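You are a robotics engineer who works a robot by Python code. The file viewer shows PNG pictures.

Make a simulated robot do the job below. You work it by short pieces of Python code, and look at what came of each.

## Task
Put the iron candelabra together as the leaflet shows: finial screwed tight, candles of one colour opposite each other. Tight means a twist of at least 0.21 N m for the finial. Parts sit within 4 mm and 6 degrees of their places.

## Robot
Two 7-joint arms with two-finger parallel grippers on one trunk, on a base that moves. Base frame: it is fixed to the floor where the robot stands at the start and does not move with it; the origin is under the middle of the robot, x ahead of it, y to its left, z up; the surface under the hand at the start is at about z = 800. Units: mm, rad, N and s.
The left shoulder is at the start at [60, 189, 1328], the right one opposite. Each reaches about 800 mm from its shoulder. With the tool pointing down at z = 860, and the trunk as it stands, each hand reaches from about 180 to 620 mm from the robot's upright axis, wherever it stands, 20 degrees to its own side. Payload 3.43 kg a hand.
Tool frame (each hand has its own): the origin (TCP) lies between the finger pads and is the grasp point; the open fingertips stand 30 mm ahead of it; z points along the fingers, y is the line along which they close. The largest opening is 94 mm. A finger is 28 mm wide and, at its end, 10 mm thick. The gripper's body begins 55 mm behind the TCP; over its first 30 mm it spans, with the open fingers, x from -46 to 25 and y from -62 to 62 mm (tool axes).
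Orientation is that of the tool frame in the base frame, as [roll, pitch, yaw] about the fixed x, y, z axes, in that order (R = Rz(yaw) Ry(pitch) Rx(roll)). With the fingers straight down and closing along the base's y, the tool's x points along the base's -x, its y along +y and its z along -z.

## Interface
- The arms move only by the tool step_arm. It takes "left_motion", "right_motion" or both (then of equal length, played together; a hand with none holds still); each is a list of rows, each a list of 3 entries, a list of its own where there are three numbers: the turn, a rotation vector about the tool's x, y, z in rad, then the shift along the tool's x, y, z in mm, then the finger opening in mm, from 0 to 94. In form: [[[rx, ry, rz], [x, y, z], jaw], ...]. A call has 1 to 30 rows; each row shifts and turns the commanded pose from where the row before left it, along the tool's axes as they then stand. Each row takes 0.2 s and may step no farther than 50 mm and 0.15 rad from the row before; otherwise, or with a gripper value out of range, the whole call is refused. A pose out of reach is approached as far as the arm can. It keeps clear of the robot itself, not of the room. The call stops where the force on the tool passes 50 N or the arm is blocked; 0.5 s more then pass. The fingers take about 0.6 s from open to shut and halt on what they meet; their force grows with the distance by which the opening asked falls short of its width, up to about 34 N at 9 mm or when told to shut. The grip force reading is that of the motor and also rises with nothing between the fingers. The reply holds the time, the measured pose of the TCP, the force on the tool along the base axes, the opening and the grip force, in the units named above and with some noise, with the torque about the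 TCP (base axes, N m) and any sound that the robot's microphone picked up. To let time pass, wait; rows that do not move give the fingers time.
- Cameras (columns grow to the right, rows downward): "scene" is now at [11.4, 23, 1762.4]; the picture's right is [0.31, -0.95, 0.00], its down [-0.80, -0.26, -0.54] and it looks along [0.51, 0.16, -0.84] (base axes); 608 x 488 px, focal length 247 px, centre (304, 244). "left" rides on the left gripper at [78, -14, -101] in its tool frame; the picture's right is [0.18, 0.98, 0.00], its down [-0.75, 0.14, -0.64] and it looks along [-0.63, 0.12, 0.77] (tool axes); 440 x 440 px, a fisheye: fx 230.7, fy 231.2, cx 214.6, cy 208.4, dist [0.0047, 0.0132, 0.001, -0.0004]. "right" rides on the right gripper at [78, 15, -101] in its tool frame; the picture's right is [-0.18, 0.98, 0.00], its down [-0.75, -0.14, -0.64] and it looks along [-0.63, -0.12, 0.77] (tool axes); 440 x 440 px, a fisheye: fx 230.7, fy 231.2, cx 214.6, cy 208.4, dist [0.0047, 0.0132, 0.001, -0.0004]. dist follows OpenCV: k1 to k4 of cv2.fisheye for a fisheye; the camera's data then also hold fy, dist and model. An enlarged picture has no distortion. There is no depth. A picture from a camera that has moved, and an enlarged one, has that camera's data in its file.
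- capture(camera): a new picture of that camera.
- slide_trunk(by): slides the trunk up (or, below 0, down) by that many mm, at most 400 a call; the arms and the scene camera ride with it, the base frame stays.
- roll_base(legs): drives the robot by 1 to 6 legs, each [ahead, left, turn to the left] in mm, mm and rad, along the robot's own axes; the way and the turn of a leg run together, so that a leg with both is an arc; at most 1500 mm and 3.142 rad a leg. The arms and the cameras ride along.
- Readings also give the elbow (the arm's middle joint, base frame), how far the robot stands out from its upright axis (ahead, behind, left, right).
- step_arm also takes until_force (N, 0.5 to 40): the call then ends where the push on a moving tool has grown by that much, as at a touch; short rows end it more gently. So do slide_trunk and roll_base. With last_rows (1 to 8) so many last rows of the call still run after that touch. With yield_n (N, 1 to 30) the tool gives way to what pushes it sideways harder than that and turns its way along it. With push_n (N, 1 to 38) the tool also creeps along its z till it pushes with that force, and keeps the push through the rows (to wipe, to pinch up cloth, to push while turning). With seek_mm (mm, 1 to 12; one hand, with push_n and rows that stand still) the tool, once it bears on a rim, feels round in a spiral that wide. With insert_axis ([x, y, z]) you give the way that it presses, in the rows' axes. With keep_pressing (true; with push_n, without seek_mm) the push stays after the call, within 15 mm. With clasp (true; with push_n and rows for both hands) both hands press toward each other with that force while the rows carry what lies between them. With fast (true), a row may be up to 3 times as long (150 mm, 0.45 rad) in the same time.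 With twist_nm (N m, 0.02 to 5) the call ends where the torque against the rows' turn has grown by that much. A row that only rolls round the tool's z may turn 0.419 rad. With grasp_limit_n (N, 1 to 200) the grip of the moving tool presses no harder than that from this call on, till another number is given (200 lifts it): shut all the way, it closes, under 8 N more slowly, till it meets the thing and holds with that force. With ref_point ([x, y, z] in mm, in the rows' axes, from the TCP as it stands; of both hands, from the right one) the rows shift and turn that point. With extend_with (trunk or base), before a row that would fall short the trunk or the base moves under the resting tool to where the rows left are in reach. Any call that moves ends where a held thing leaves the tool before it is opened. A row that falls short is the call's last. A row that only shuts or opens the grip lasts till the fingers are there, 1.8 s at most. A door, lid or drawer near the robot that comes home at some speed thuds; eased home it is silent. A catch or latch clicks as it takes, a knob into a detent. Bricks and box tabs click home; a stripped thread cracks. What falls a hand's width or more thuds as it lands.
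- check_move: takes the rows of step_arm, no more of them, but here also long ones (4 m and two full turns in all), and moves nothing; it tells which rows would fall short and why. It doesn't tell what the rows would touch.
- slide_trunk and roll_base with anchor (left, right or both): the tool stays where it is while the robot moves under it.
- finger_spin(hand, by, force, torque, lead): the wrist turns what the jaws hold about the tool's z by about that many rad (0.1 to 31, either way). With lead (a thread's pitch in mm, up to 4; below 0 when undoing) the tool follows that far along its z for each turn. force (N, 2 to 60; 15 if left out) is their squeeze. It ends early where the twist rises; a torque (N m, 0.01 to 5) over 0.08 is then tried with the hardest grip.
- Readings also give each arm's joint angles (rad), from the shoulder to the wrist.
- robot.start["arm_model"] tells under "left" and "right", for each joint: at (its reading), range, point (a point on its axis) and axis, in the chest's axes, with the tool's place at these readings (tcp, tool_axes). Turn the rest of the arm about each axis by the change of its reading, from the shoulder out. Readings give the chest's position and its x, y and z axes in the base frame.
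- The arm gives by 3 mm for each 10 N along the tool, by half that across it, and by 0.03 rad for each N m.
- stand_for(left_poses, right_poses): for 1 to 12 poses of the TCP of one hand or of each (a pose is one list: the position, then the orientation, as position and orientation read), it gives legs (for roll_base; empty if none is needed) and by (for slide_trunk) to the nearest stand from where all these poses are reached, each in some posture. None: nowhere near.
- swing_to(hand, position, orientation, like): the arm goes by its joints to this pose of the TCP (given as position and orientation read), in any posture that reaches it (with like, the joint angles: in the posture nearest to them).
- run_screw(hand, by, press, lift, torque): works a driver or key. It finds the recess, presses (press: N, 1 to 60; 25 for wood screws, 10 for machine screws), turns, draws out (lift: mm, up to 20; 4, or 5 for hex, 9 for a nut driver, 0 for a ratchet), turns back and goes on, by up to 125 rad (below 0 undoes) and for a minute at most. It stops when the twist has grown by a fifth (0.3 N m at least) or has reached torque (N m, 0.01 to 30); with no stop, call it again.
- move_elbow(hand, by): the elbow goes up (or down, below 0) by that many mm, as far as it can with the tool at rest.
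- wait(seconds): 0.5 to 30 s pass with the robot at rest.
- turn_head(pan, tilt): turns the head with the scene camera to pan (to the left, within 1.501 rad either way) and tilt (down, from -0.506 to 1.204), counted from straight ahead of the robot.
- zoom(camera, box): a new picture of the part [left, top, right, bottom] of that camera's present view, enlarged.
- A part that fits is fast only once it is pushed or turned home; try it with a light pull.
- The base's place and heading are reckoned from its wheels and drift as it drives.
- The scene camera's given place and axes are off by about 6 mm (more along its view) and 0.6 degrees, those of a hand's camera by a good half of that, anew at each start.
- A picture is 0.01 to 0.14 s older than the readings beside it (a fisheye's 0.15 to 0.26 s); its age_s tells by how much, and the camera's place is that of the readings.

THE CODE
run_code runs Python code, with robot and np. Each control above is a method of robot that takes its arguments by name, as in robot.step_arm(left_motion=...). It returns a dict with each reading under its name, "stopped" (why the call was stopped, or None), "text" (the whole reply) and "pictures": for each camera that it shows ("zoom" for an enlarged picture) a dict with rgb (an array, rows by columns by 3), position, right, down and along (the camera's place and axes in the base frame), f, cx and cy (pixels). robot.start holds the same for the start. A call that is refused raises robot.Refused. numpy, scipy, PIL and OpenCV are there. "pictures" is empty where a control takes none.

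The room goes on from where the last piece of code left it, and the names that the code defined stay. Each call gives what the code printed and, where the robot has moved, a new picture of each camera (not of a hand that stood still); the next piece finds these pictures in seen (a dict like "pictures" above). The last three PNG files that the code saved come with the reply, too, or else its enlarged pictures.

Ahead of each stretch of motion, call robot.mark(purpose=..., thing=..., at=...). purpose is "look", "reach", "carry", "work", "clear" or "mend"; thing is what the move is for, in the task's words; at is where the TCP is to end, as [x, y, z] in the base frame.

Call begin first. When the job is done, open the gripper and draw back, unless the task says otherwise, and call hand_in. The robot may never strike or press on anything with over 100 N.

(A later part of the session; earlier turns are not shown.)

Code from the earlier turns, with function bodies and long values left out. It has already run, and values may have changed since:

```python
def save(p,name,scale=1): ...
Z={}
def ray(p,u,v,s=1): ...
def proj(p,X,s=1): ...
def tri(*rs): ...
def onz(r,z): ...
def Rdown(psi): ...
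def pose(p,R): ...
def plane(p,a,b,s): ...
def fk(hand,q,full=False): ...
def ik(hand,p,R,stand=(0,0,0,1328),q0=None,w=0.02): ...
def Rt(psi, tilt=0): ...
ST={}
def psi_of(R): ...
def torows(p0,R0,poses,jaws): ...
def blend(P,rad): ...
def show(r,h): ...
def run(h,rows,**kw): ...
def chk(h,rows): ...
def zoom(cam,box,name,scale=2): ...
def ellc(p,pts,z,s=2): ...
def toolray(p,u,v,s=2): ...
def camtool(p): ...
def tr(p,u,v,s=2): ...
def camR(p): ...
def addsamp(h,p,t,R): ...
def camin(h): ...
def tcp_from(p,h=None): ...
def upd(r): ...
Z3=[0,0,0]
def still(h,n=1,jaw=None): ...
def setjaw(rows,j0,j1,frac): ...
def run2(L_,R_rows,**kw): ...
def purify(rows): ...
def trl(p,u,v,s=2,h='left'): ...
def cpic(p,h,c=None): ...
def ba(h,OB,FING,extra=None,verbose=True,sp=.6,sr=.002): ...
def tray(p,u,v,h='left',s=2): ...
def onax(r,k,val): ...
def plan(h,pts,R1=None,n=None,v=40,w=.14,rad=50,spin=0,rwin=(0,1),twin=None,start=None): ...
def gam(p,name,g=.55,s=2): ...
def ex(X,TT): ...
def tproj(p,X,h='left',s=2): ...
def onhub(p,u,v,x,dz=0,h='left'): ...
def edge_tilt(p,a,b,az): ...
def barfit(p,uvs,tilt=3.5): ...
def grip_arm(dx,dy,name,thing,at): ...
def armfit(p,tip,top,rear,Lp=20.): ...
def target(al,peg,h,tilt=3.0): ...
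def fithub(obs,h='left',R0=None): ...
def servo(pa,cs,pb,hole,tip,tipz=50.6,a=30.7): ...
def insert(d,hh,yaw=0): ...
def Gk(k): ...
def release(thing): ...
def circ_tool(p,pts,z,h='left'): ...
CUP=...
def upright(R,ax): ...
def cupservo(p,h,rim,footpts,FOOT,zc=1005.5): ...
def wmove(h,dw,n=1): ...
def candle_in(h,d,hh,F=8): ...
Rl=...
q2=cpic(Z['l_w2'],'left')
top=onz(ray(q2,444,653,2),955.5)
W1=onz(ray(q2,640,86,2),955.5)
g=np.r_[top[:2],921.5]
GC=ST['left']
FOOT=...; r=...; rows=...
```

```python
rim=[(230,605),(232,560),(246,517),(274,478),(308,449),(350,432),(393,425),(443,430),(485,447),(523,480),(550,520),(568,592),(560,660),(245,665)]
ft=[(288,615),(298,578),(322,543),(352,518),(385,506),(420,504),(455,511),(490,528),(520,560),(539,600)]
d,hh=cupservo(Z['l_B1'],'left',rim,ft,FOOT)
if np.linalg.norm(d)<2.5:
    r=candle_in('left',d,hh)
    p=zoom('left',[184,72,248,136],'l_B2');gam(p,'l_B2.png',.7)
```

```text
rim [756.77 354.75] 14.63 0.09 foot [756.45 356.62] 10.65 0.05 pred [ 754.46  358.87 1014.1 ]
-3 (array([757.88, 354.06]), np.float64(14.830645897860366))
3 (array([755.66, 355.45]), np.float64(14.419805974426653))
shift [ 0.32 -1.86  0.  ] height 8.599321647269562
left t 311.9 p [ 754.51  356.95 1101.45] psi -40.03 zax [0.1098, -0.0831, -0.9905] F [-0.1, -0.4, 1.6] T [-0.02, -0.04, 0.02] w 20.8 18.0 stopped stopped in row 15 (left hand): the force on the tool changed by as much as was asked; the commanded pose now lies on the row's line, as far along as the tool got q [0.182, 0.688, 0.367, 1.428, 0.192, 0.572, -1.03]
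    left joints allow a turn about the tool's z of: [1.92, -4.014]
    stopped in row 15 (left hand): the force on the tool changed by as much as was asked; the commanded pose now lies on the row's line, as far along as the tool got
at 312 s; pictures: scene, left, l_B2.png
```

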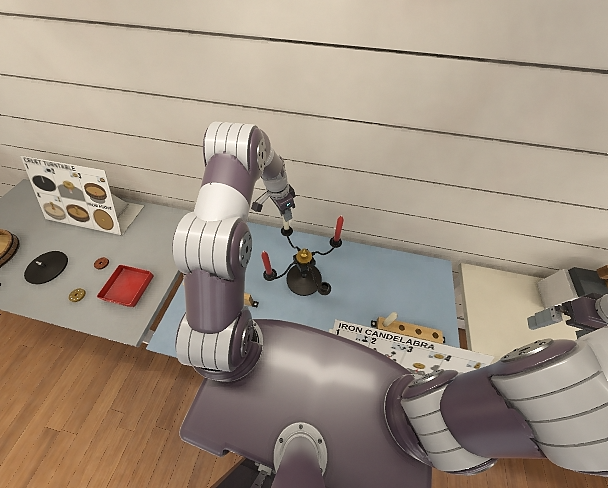

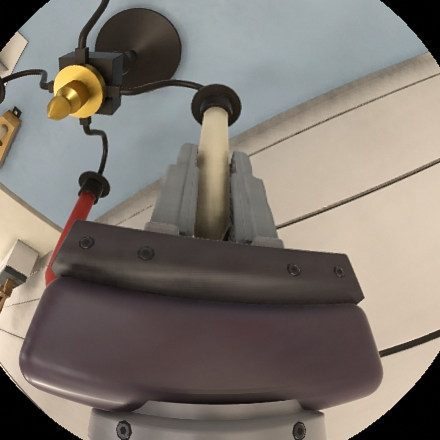

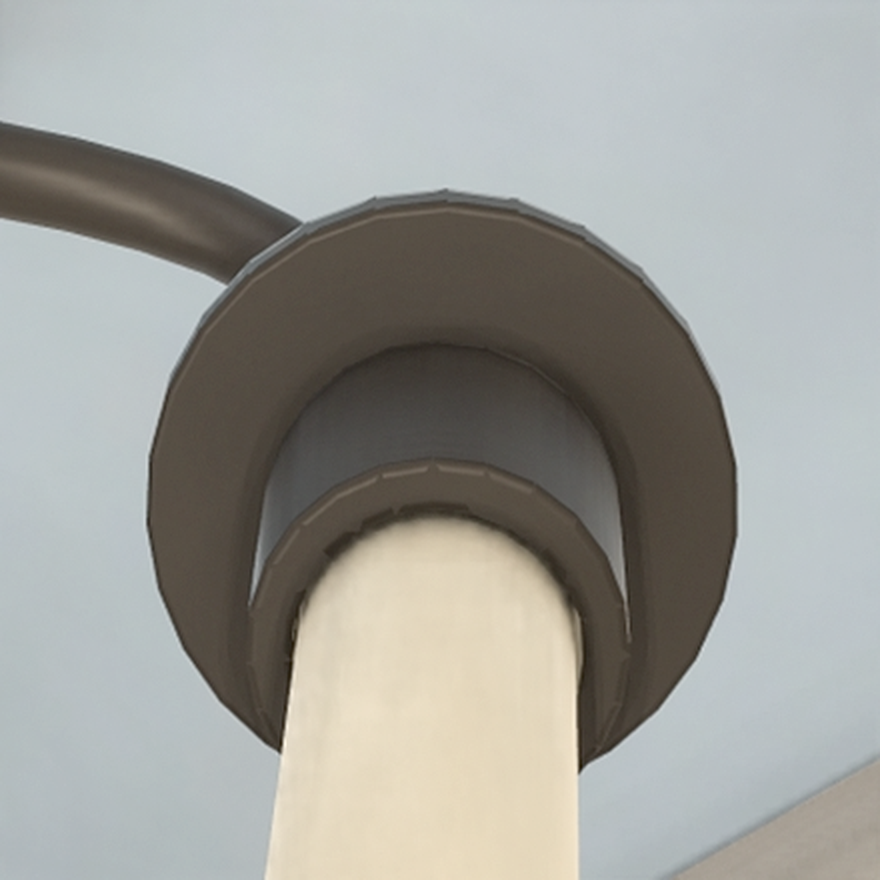

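```python
robot.mark(purpose='clear',thing='first white candle',at=[755,357,1195])
r=run('left',[[Z3,Z3,44],[Z3,Z3,44]])
t,R=ST['left']
tg=np.r_[W1[:2],955.5+43]
rows,ps=plan('left',[t+[-3,2,105],tg+[12,12,140],tg],Rl,v=40,rad=[32,70],rwin=(.25,.7))
rows+=still('left',2)
c_=chk('left',rows+[[Z3,[10,0,75],44]]);print(len(rows),c_);print([np.round(x[0]).tolist() for x in ps])
if c_.startswith('every'):
    robot.mark(purpose='reach',thing='second white candle',at=[float(W1[0]),float(W1[1]),922.])
    r=run('left',rows)
    p=zoom('left',[150,60,280,190],'l_w1')
```

```text
left t 312.7 p [ 754.64  355.9  1101.99] psi -39.96 zax [0.112, -0.0823, -0.9903] F [-0.4, -0.1, -0.9] T [0.02, -0.01, -0.01] w 43.9 0.2 stopped None q [0.18, 0.688, 0.368, 1.429, 0.192, 0.569, -1.03]
    left joints allow a turn about the tool's z of: [1.92, -4.014]
24 every row is in reach
[[755.0, 356.0, 1106.0], [754.0, 356.0, 1120.0], [754.0, 357.0, 1142.0], [753.0, 357.0, 1173.0], [745.0, 341.0, 1202.0], [731.0, 305.0, 1199.0], [717.0, 270.0, 1193.0], [703.0, 234.0, 1187.0], [688.0, 198.0, 1182.0], [674.0, 162.0, 1176.0], [660.0, 126.0, 1170.0], [646.0, 91.0, 1165.0], [632.0, 55.0, 1159.0], [618.0, 19.0, 1154.0], [603.0, -17.0, 1148.0], [590.0, -50.0, 1134.0], [579.0, -74.0, 1105.0], [574.0, -82.0, 1069.0], [571.0, -85.0, 1038.0], [569.0, -87.0, 1016.0], [568.0, -88.0, 1003.0], [568.0, -88.0, 998.0]]
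left t 317.6 p [ 570.62  -89.1  1001.37] psi -79.98 zax [0.0164, -0.1428, -0.9896] F [0.0, -0.6, 0.5] T [0.0, 0.0, -0.01] w 43.9 0.1 stopped None q [-0.902, 0.916, 0.438, 1.283, 0.202, 0.387, -0.672]
    left joints allow a turn about the tool's z of: [2.269, -3.665]
at 318 s; pictures: scene, left, l_w1.png
```

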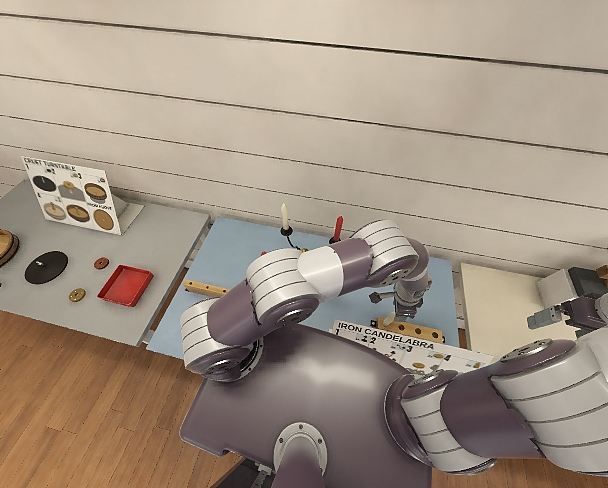

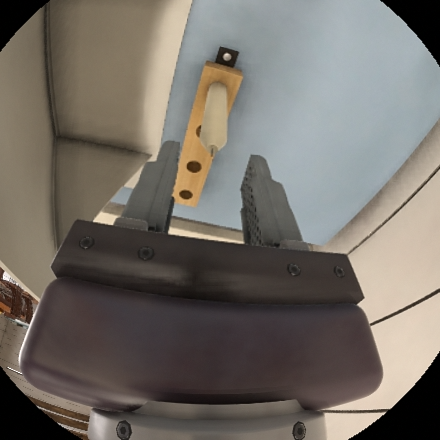

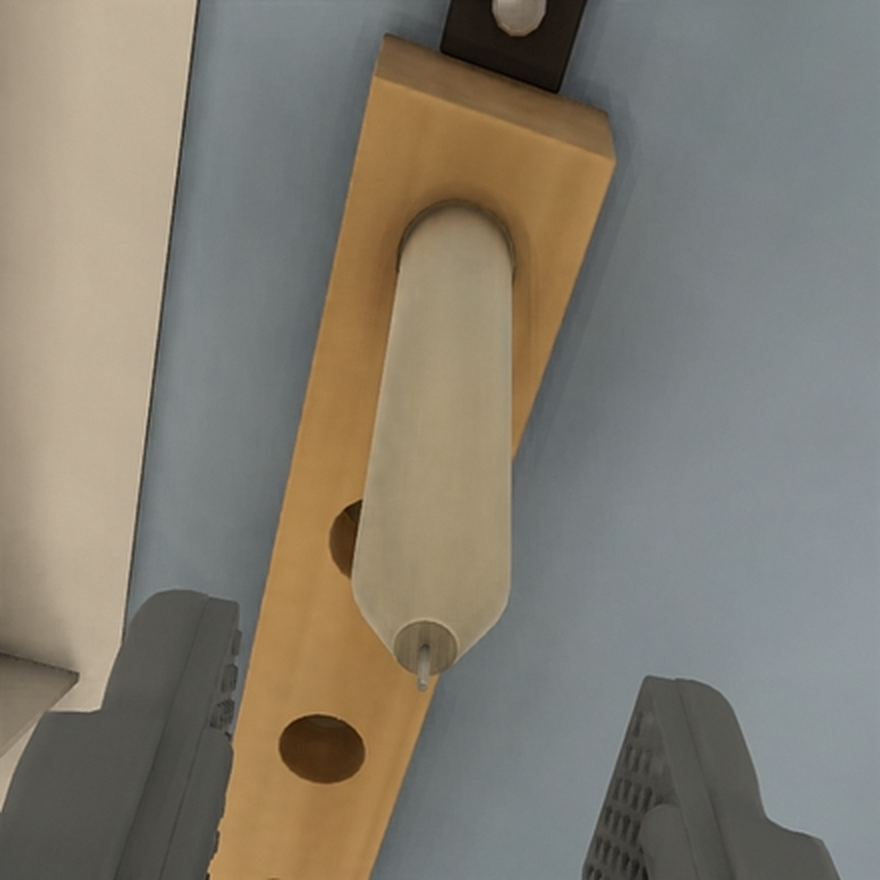

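```python
q2=cpic(Z['l_w1'],'left');top=onz(ray(q2,425,648,2),955.5);hb=ellc(q2,[(397,265),(413,221),(458,198),(501,220),(517,266)],830)
print(top,hb)
g=np.r_[top[:2],922.]
rows,ps=plan('left',[g+[0,0,45],g],Rl,v=22,rad=15)
rows+=still('left',1)+[[Z3,Z3,0],[Z3,Z3,0]]
r=run('left',rows,grasp_limit_n=20)
GC=ST['left']
p=zoom('left',[140,75,290,225],'l_w1f')
```

```text
[568.67 -91.16 955.5 ] (array([569.13, -91.14]), np.float64(11.294587590839907), np.float64(0.09169514288386998))
left t 320.4 p [566.9  -91.63 922.69] psi -79.97 zax [0.0318, -0.131, -0.9909] F [1.8, 0.5, -0.3] T [0.07, -0.13, 0.02] w 20.2 18.9 stopped None q [-0.918, 1.15, 0.431, 1.122, 0.173, 0.316, -0.634]
    left joints allow a turn about the tool's z of: [2.269, -3.665]
at 320 s; pictures: scene, left, l_w1f.png
```

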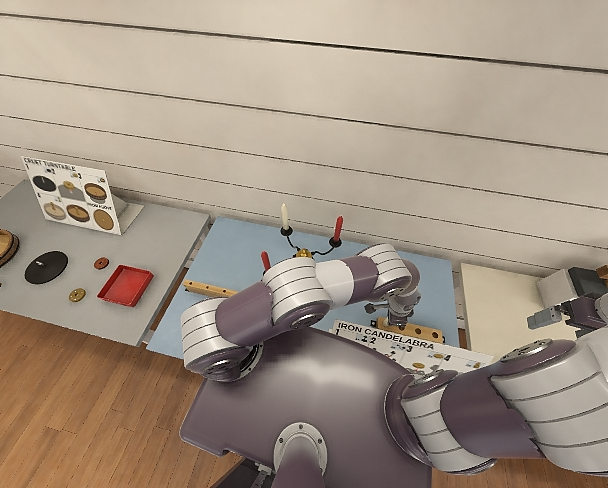

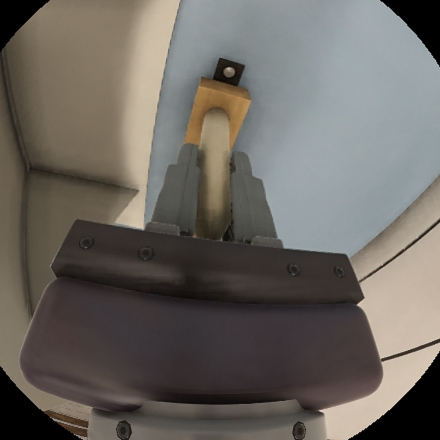

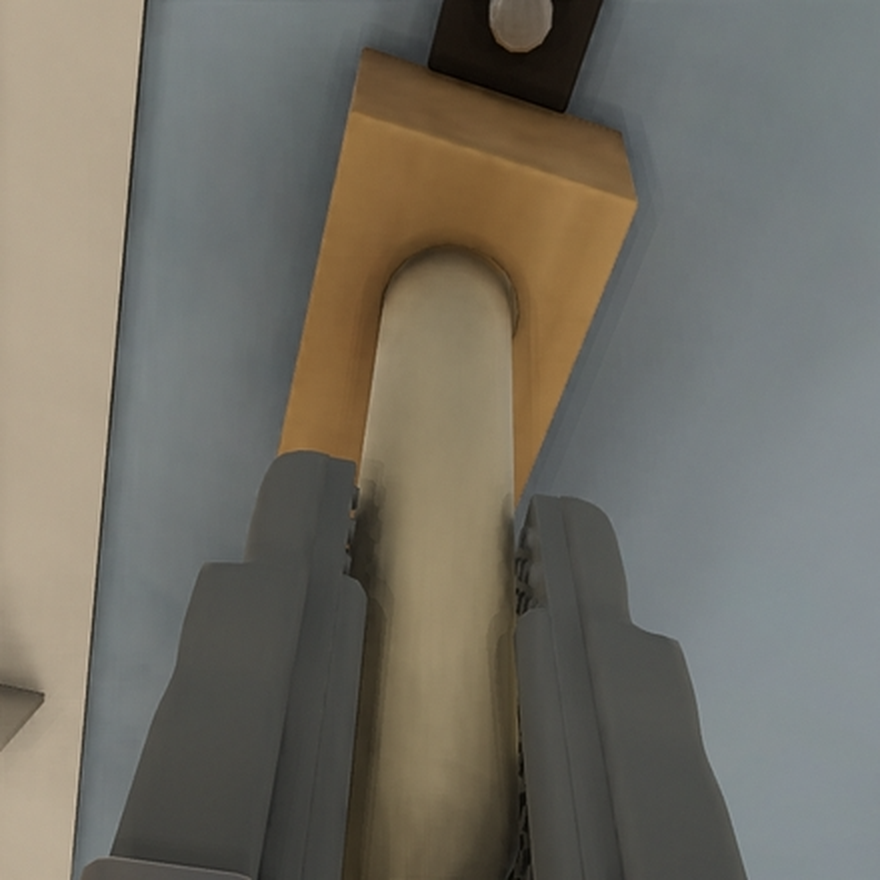

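```python
AX=GC[1].inv().apply([0,0,-1.]);AX[1]=0;AX/=np.linalg.norm(AX)
FOOT=GC[1].inv().apply(np.array([569,-91.1,805.2])-GC[0]);FOOT[1]=-0.5;print(FOOT,AX)
robot.mark(purpose='carry',thing='second white candle',at=[570,156,1101])
rows=wmove('left',[1,0,3])
for k in (6,10,12,10): rows+=wmove('left',[0,0,k])
r=run('left',rows,until_force=12)
t,R=ST['left']
RD=upright(Rt(np.radians(-75),np.radians(8)),AX)
TD=CUP['D']+[0,0,7]-RD.apply(FOOT)
rows,ps=plan('left',[t+[4,10,190],TD+[0,0,24],TD],RD,v=38,rad=[75,22],rwin=(.35,.85))
rows+=still('left',2)
c_=chk('left',rows);print(len(rows),c_);print([np.round(x[0]).tolist() for x in ps])
if c_.startswith('every') and not r['stopped']:
    r=run('left',rows)
    p=zoom('left',[186,66,250,130],'l_D1');gam(p,'l_D1.png',.7)
```

```text
[ 15.97  -0.5  116.42] [0.13 0.   0.99]
left t 322.8 p [568.33 -91.1  963.62] psi -80.08 zax [0.0281, -0.1324, -0.9908] F [-0.1, -0.4, -1.8] T [-0.01, 0.01, -0.02] w 20.2 18.3 stopped None q [-0.913, 1.025, 0.44, 1.208, 0.169, 0.351, -0.634]
    left joints allow a turn about the tool's z of: [2.269, -3.665]
16 every row is in reach
[[568.0, -91.0, 970.0], [569.0, -90.0, 990.0], [570.0, -88.0, 1023.0], [570.0, -86.0, 1060.0], [571.0, -83.0, 1097.0], [572.0, -67.0, 1131.0], [572.0, -36.0, 1150.0], [572.0, 1.0, 1154.0], [571.0, 38.0, 1154.0], [571.0, 75.0, 1154.0], [571.0, 112.0, 1154.0], [571.0, 145.0, 1152.0], [571.0, 156.0, 1137.0], [571.0, 156.0, 1130.0]]
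left t 326.1 p [ 568.    158.32 1128.46] psi -74.95 zax [0.0323, -0.1332, -0.9906] F [-0.1, 0.4, 0.3] T [0.0, 0.01, 0.01] w 20.2 18.6 stopped None q [-0.377, 0.14, 0.668, 1.95, 0.368, 0.323, -1.269]
    left joints allow a turn about the tool's z of: [1.745, -4.363]
at 326 s; pictures: scene, left, l_D1.png
```

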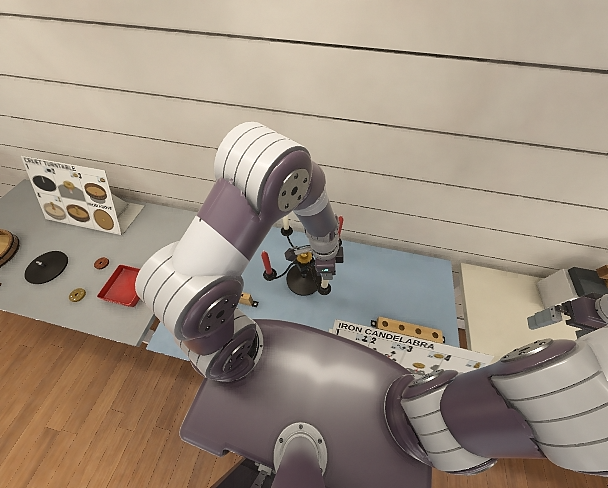

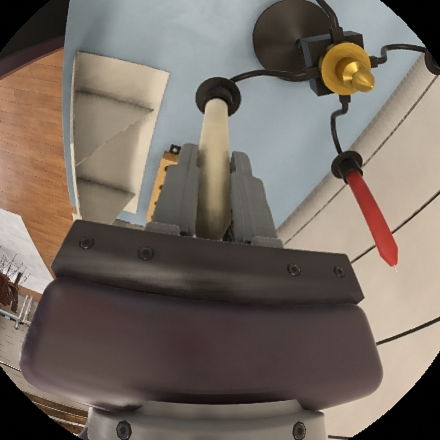

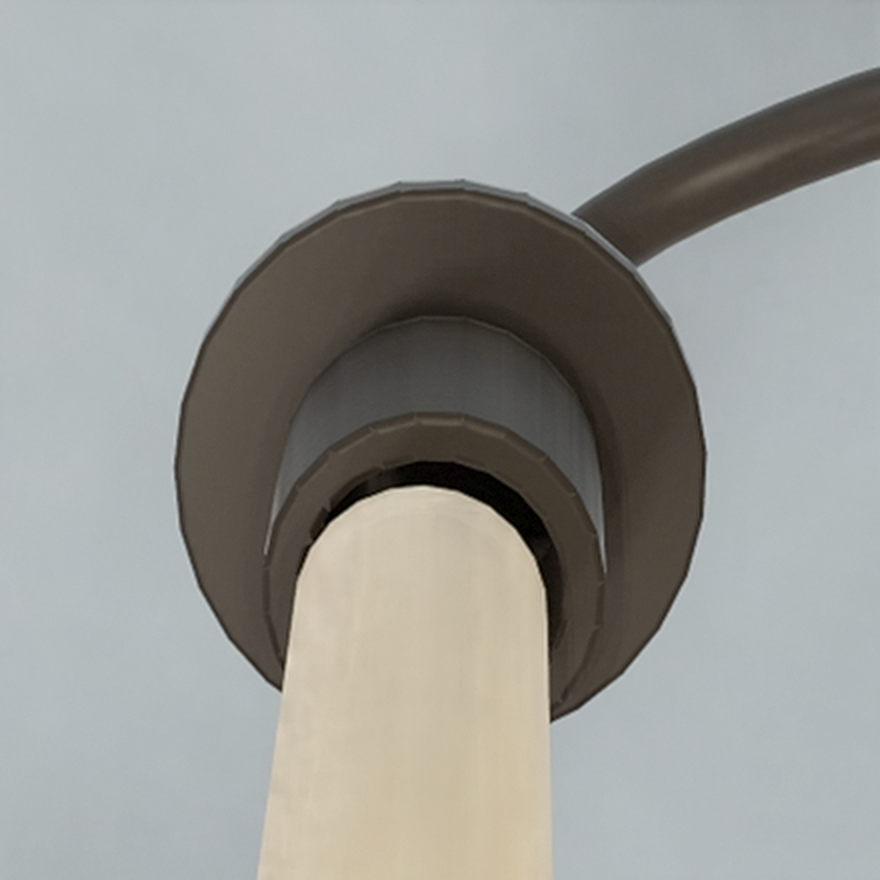

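```python
rim=[(264,600),(266,555),(277,515),(298,478),(330,446),(372,423),(417,412),(462,414),(506,428),(548,455),(578,490),(603,575),(600,625),(585,668)]
ft=[(295,595),(305,560),(328,525),(358,500),(392,488),(428,485),(463,493),(497,511),(528,543),(546,585)]
d,hh=cupservo(Z['l_D1'],'left',rim,ft,FOOT)
if np.linalg.norm(d)<2.5:
    r=candle_in('left',d,hh)
    p=zoom('left',[184,72,248,136],'l_D2');gam(p,'l_D2.png',.7)
```

```text
rim [568.39 157.08] 14.57 0.05 foot [567.45 156.9 ] 10.72 0.04 pred [ 567.16  157.95 1010.96]
-3 (array([568.9, 155.9]), np.float64(14.778827212865588))
3 (array([567.88, 158.25]), np.float64(14.368814223484192))
shift [0.94 0.18 0.  ] height 5.455939762604999
left t 329.4 p [ 570.52  158.08 1101.3 ] psi -74.77 zax [0.0355, -0.1381, -0.9898] F [-2.6, -2.5, 5.8] T [-0.14, 0.07, -0.06] w 20.2 18.5 stopped None q [-0.372, 0.18, 0.757, 1.883, 0.466, 0.264, -1.375]
    left joints allow a turn about the tool's z of: [1.745, -4.887]
at 329 s; pictures: scene, left, l_D2.png
```

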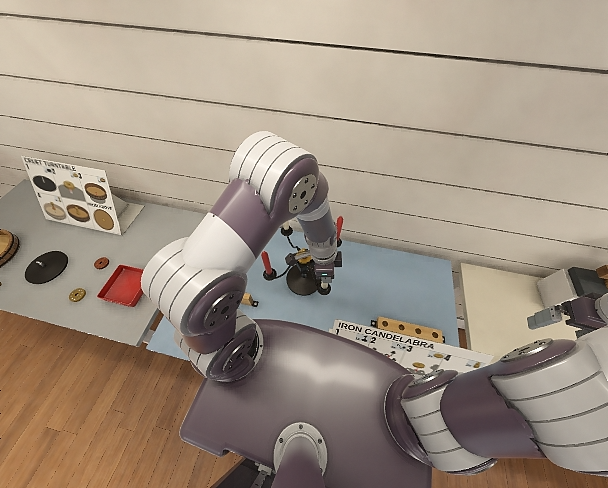

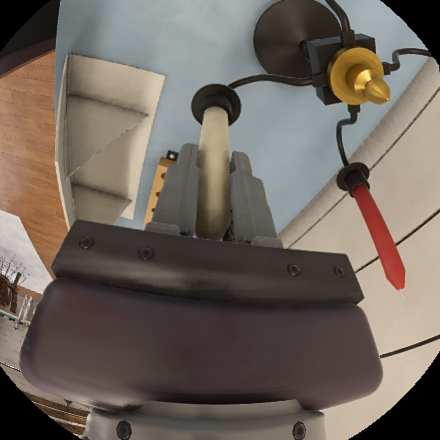

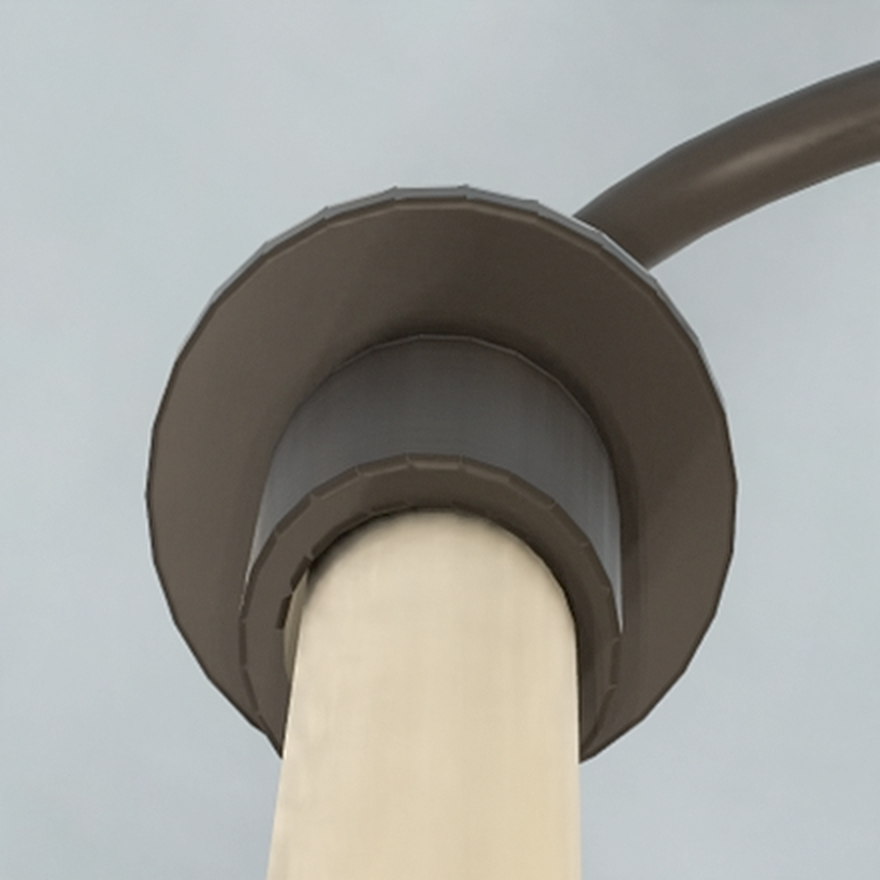

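```python
robot.mark(purpose='clear',thing='second white candle',at=[540,560,1215])
rows=wmove('left',[-1,-1,2.6]);rows+=[[Z3,Z3,44],[Z3,Z3,44]]
r=run('left',rows)
t,R=ST['left']
rows,ps=plan('left',[t+[0,0,115],(540,560,1215)],Rdown(np.radians(-20)),v=40,rad=42,rwin=(.3,.95))
rows=setjaw(rows,44,94,.45)+still('left',2,94)
c_=chk('left',rows);print(len(rows),c_);print([np.round(x[0]).tolist() for x in ps])
if c_.startswith('every'):
    r=run('left',rows,grasp_limit_n=200)
    p=zoom('scene',[240,195,370,310],'s_end',1.6);gam(p,'s_end.png',.75)
```

```text
left t 330.3 p [ 571.54  156.65 1100.39] psi -74.79 zax [0.0352, -0.137, -0.9899] F [-0.3, -0.3, 0.8] T [0.0, 0.02, 0.02] w 44.0 0.0 stopped None q [-0.377, 0.182, 0.756, 1.885, 0.463, 0.262, -1.367]
    left joints allow a turn about the tool's z of: [1.745, -4.887]
18 every row is in reach
[[572.0, 157.0, 1107.0], [572.0, 157.0, 1125.0], [572.0, 157.0, 1156.0], [571.0, 160.0, 1194.0], [569.0, 191.0, 1215.0], [566.0, 230.0, 1215.0], [563.0, 270.0, 1215.0], [560.0, 309.0, 1215.0], [557.0, 348.0, 1215.0], [553.0, 387.0, 1215.0], [550.0, 427.0, 1215.0], [547.0, 466.0, 1215.0], [544.0, 505.0, 1215.0], [542.0, 535.0, 1215.0], [540.0, 554.0, 1215.0], [540.0, 560.0, 1215.0]]
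left t 334.7 p [ 537.68  558.34 1216.27] psi -19.93 zax [-0.0044, 0.0049, -1.0] F [0.3, -0.3, 0.7] T [-0.03, 0.0, 0.0] w 94.0 0.1 stopped None q [0.815, 0.208, 0.398, 1.787, -0.007, 0.747, -1.152]
    left joints allow a turn about the tool's z of: [1.745, -4.014]
at 335 s; pictures: scene, left, s_end.png
```

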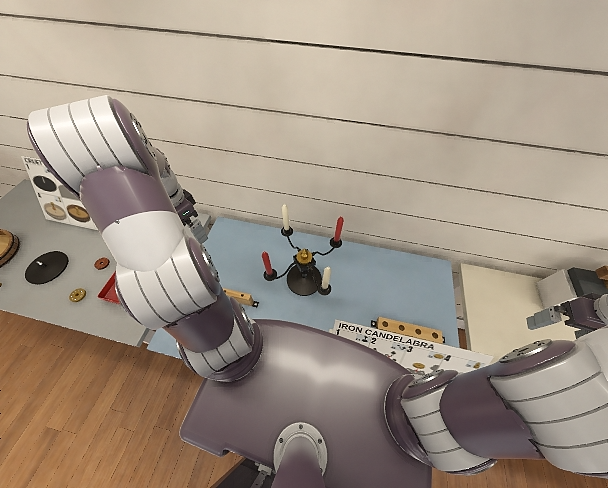

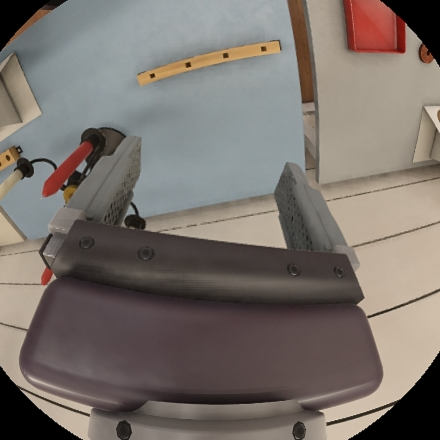

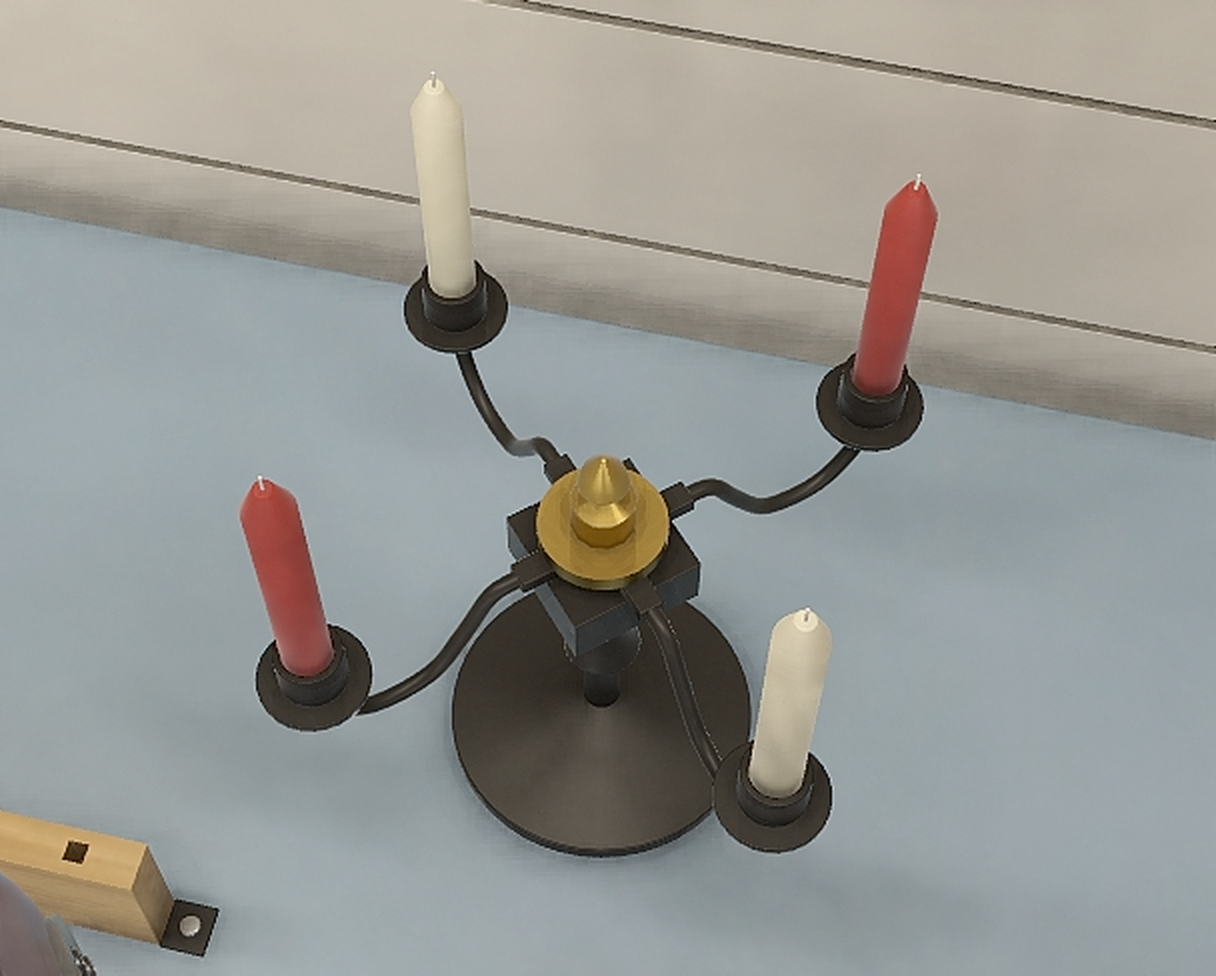

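```python
E=Z['s_end']
tops=dict(A=(262,490),B=(433,86),C=(918,189),D=(807,621));pans=dict(A=(314,677),B=(456,306),C=(870,402),D=(773,796))
for k in tops:
    a=onz(ray(E,*tops[k],2),1134);b=onz(ray(E,*pans[k],2),983.5);print(k,'top over pan',a[:2]-b[:2],'lean deg %.1f'%np.degrees(np.linalg.norm(a[:2]-b[:2])/150),b)
print('finial',onz(ray(E,603,460,2),1044),onz(ray(E,603,523,2),996.5))
p=zoom('scene',[320,290,370,335],'s_leafend',1.6)
print(onz(ray(Z['s_fin3'],333,514,1.6),1065))
```

```text
A top over pan [-0.52  0.73] lean deg 0.3 [560.66 353.9  983.5 ]
B top over pan [-0.72  0.18] lean deg 0.3 [754.56 360.86 983.5 ]
C top over pan [ 0.2  -2.21] lean deg 0.8 [759.97 167.61 983.5 ]
D top over pan [ 0.74 -0.89] lean deg 0.4 [566.58 160.99 983.5 ]
finial [ 660.2  260.9 1044. ] [658.3  260.26 996.5 ]
[ 452.82  104.24 1065.  ]
at 335 s; pictures: s_leafend.png
```

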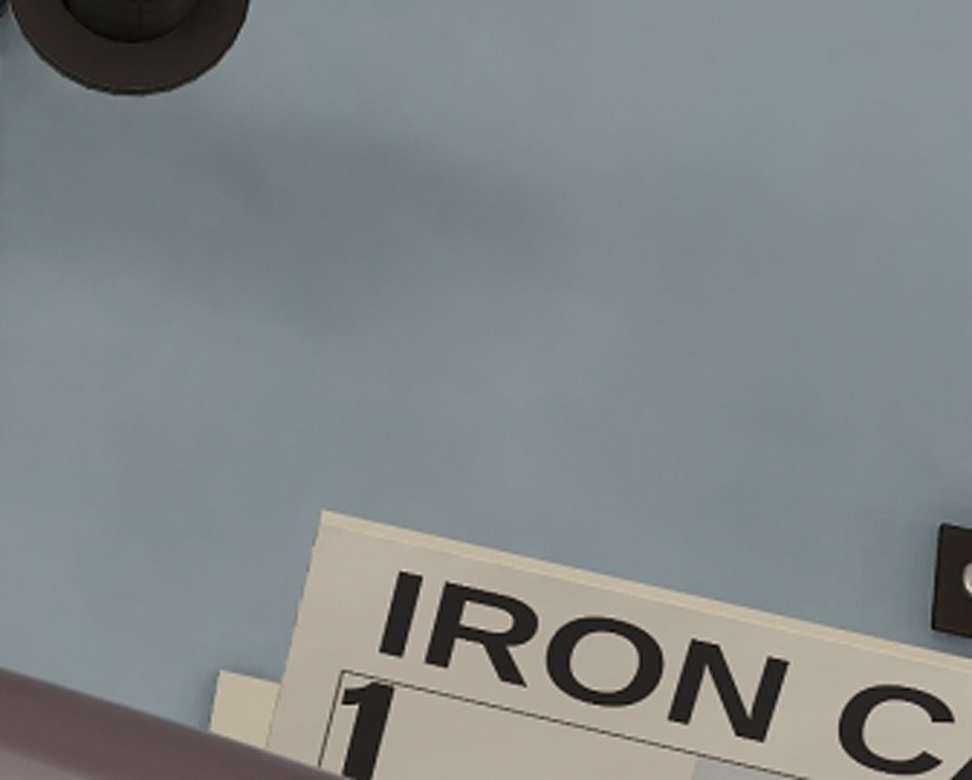

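Request:
hand_in()

```text
Handed in.
```

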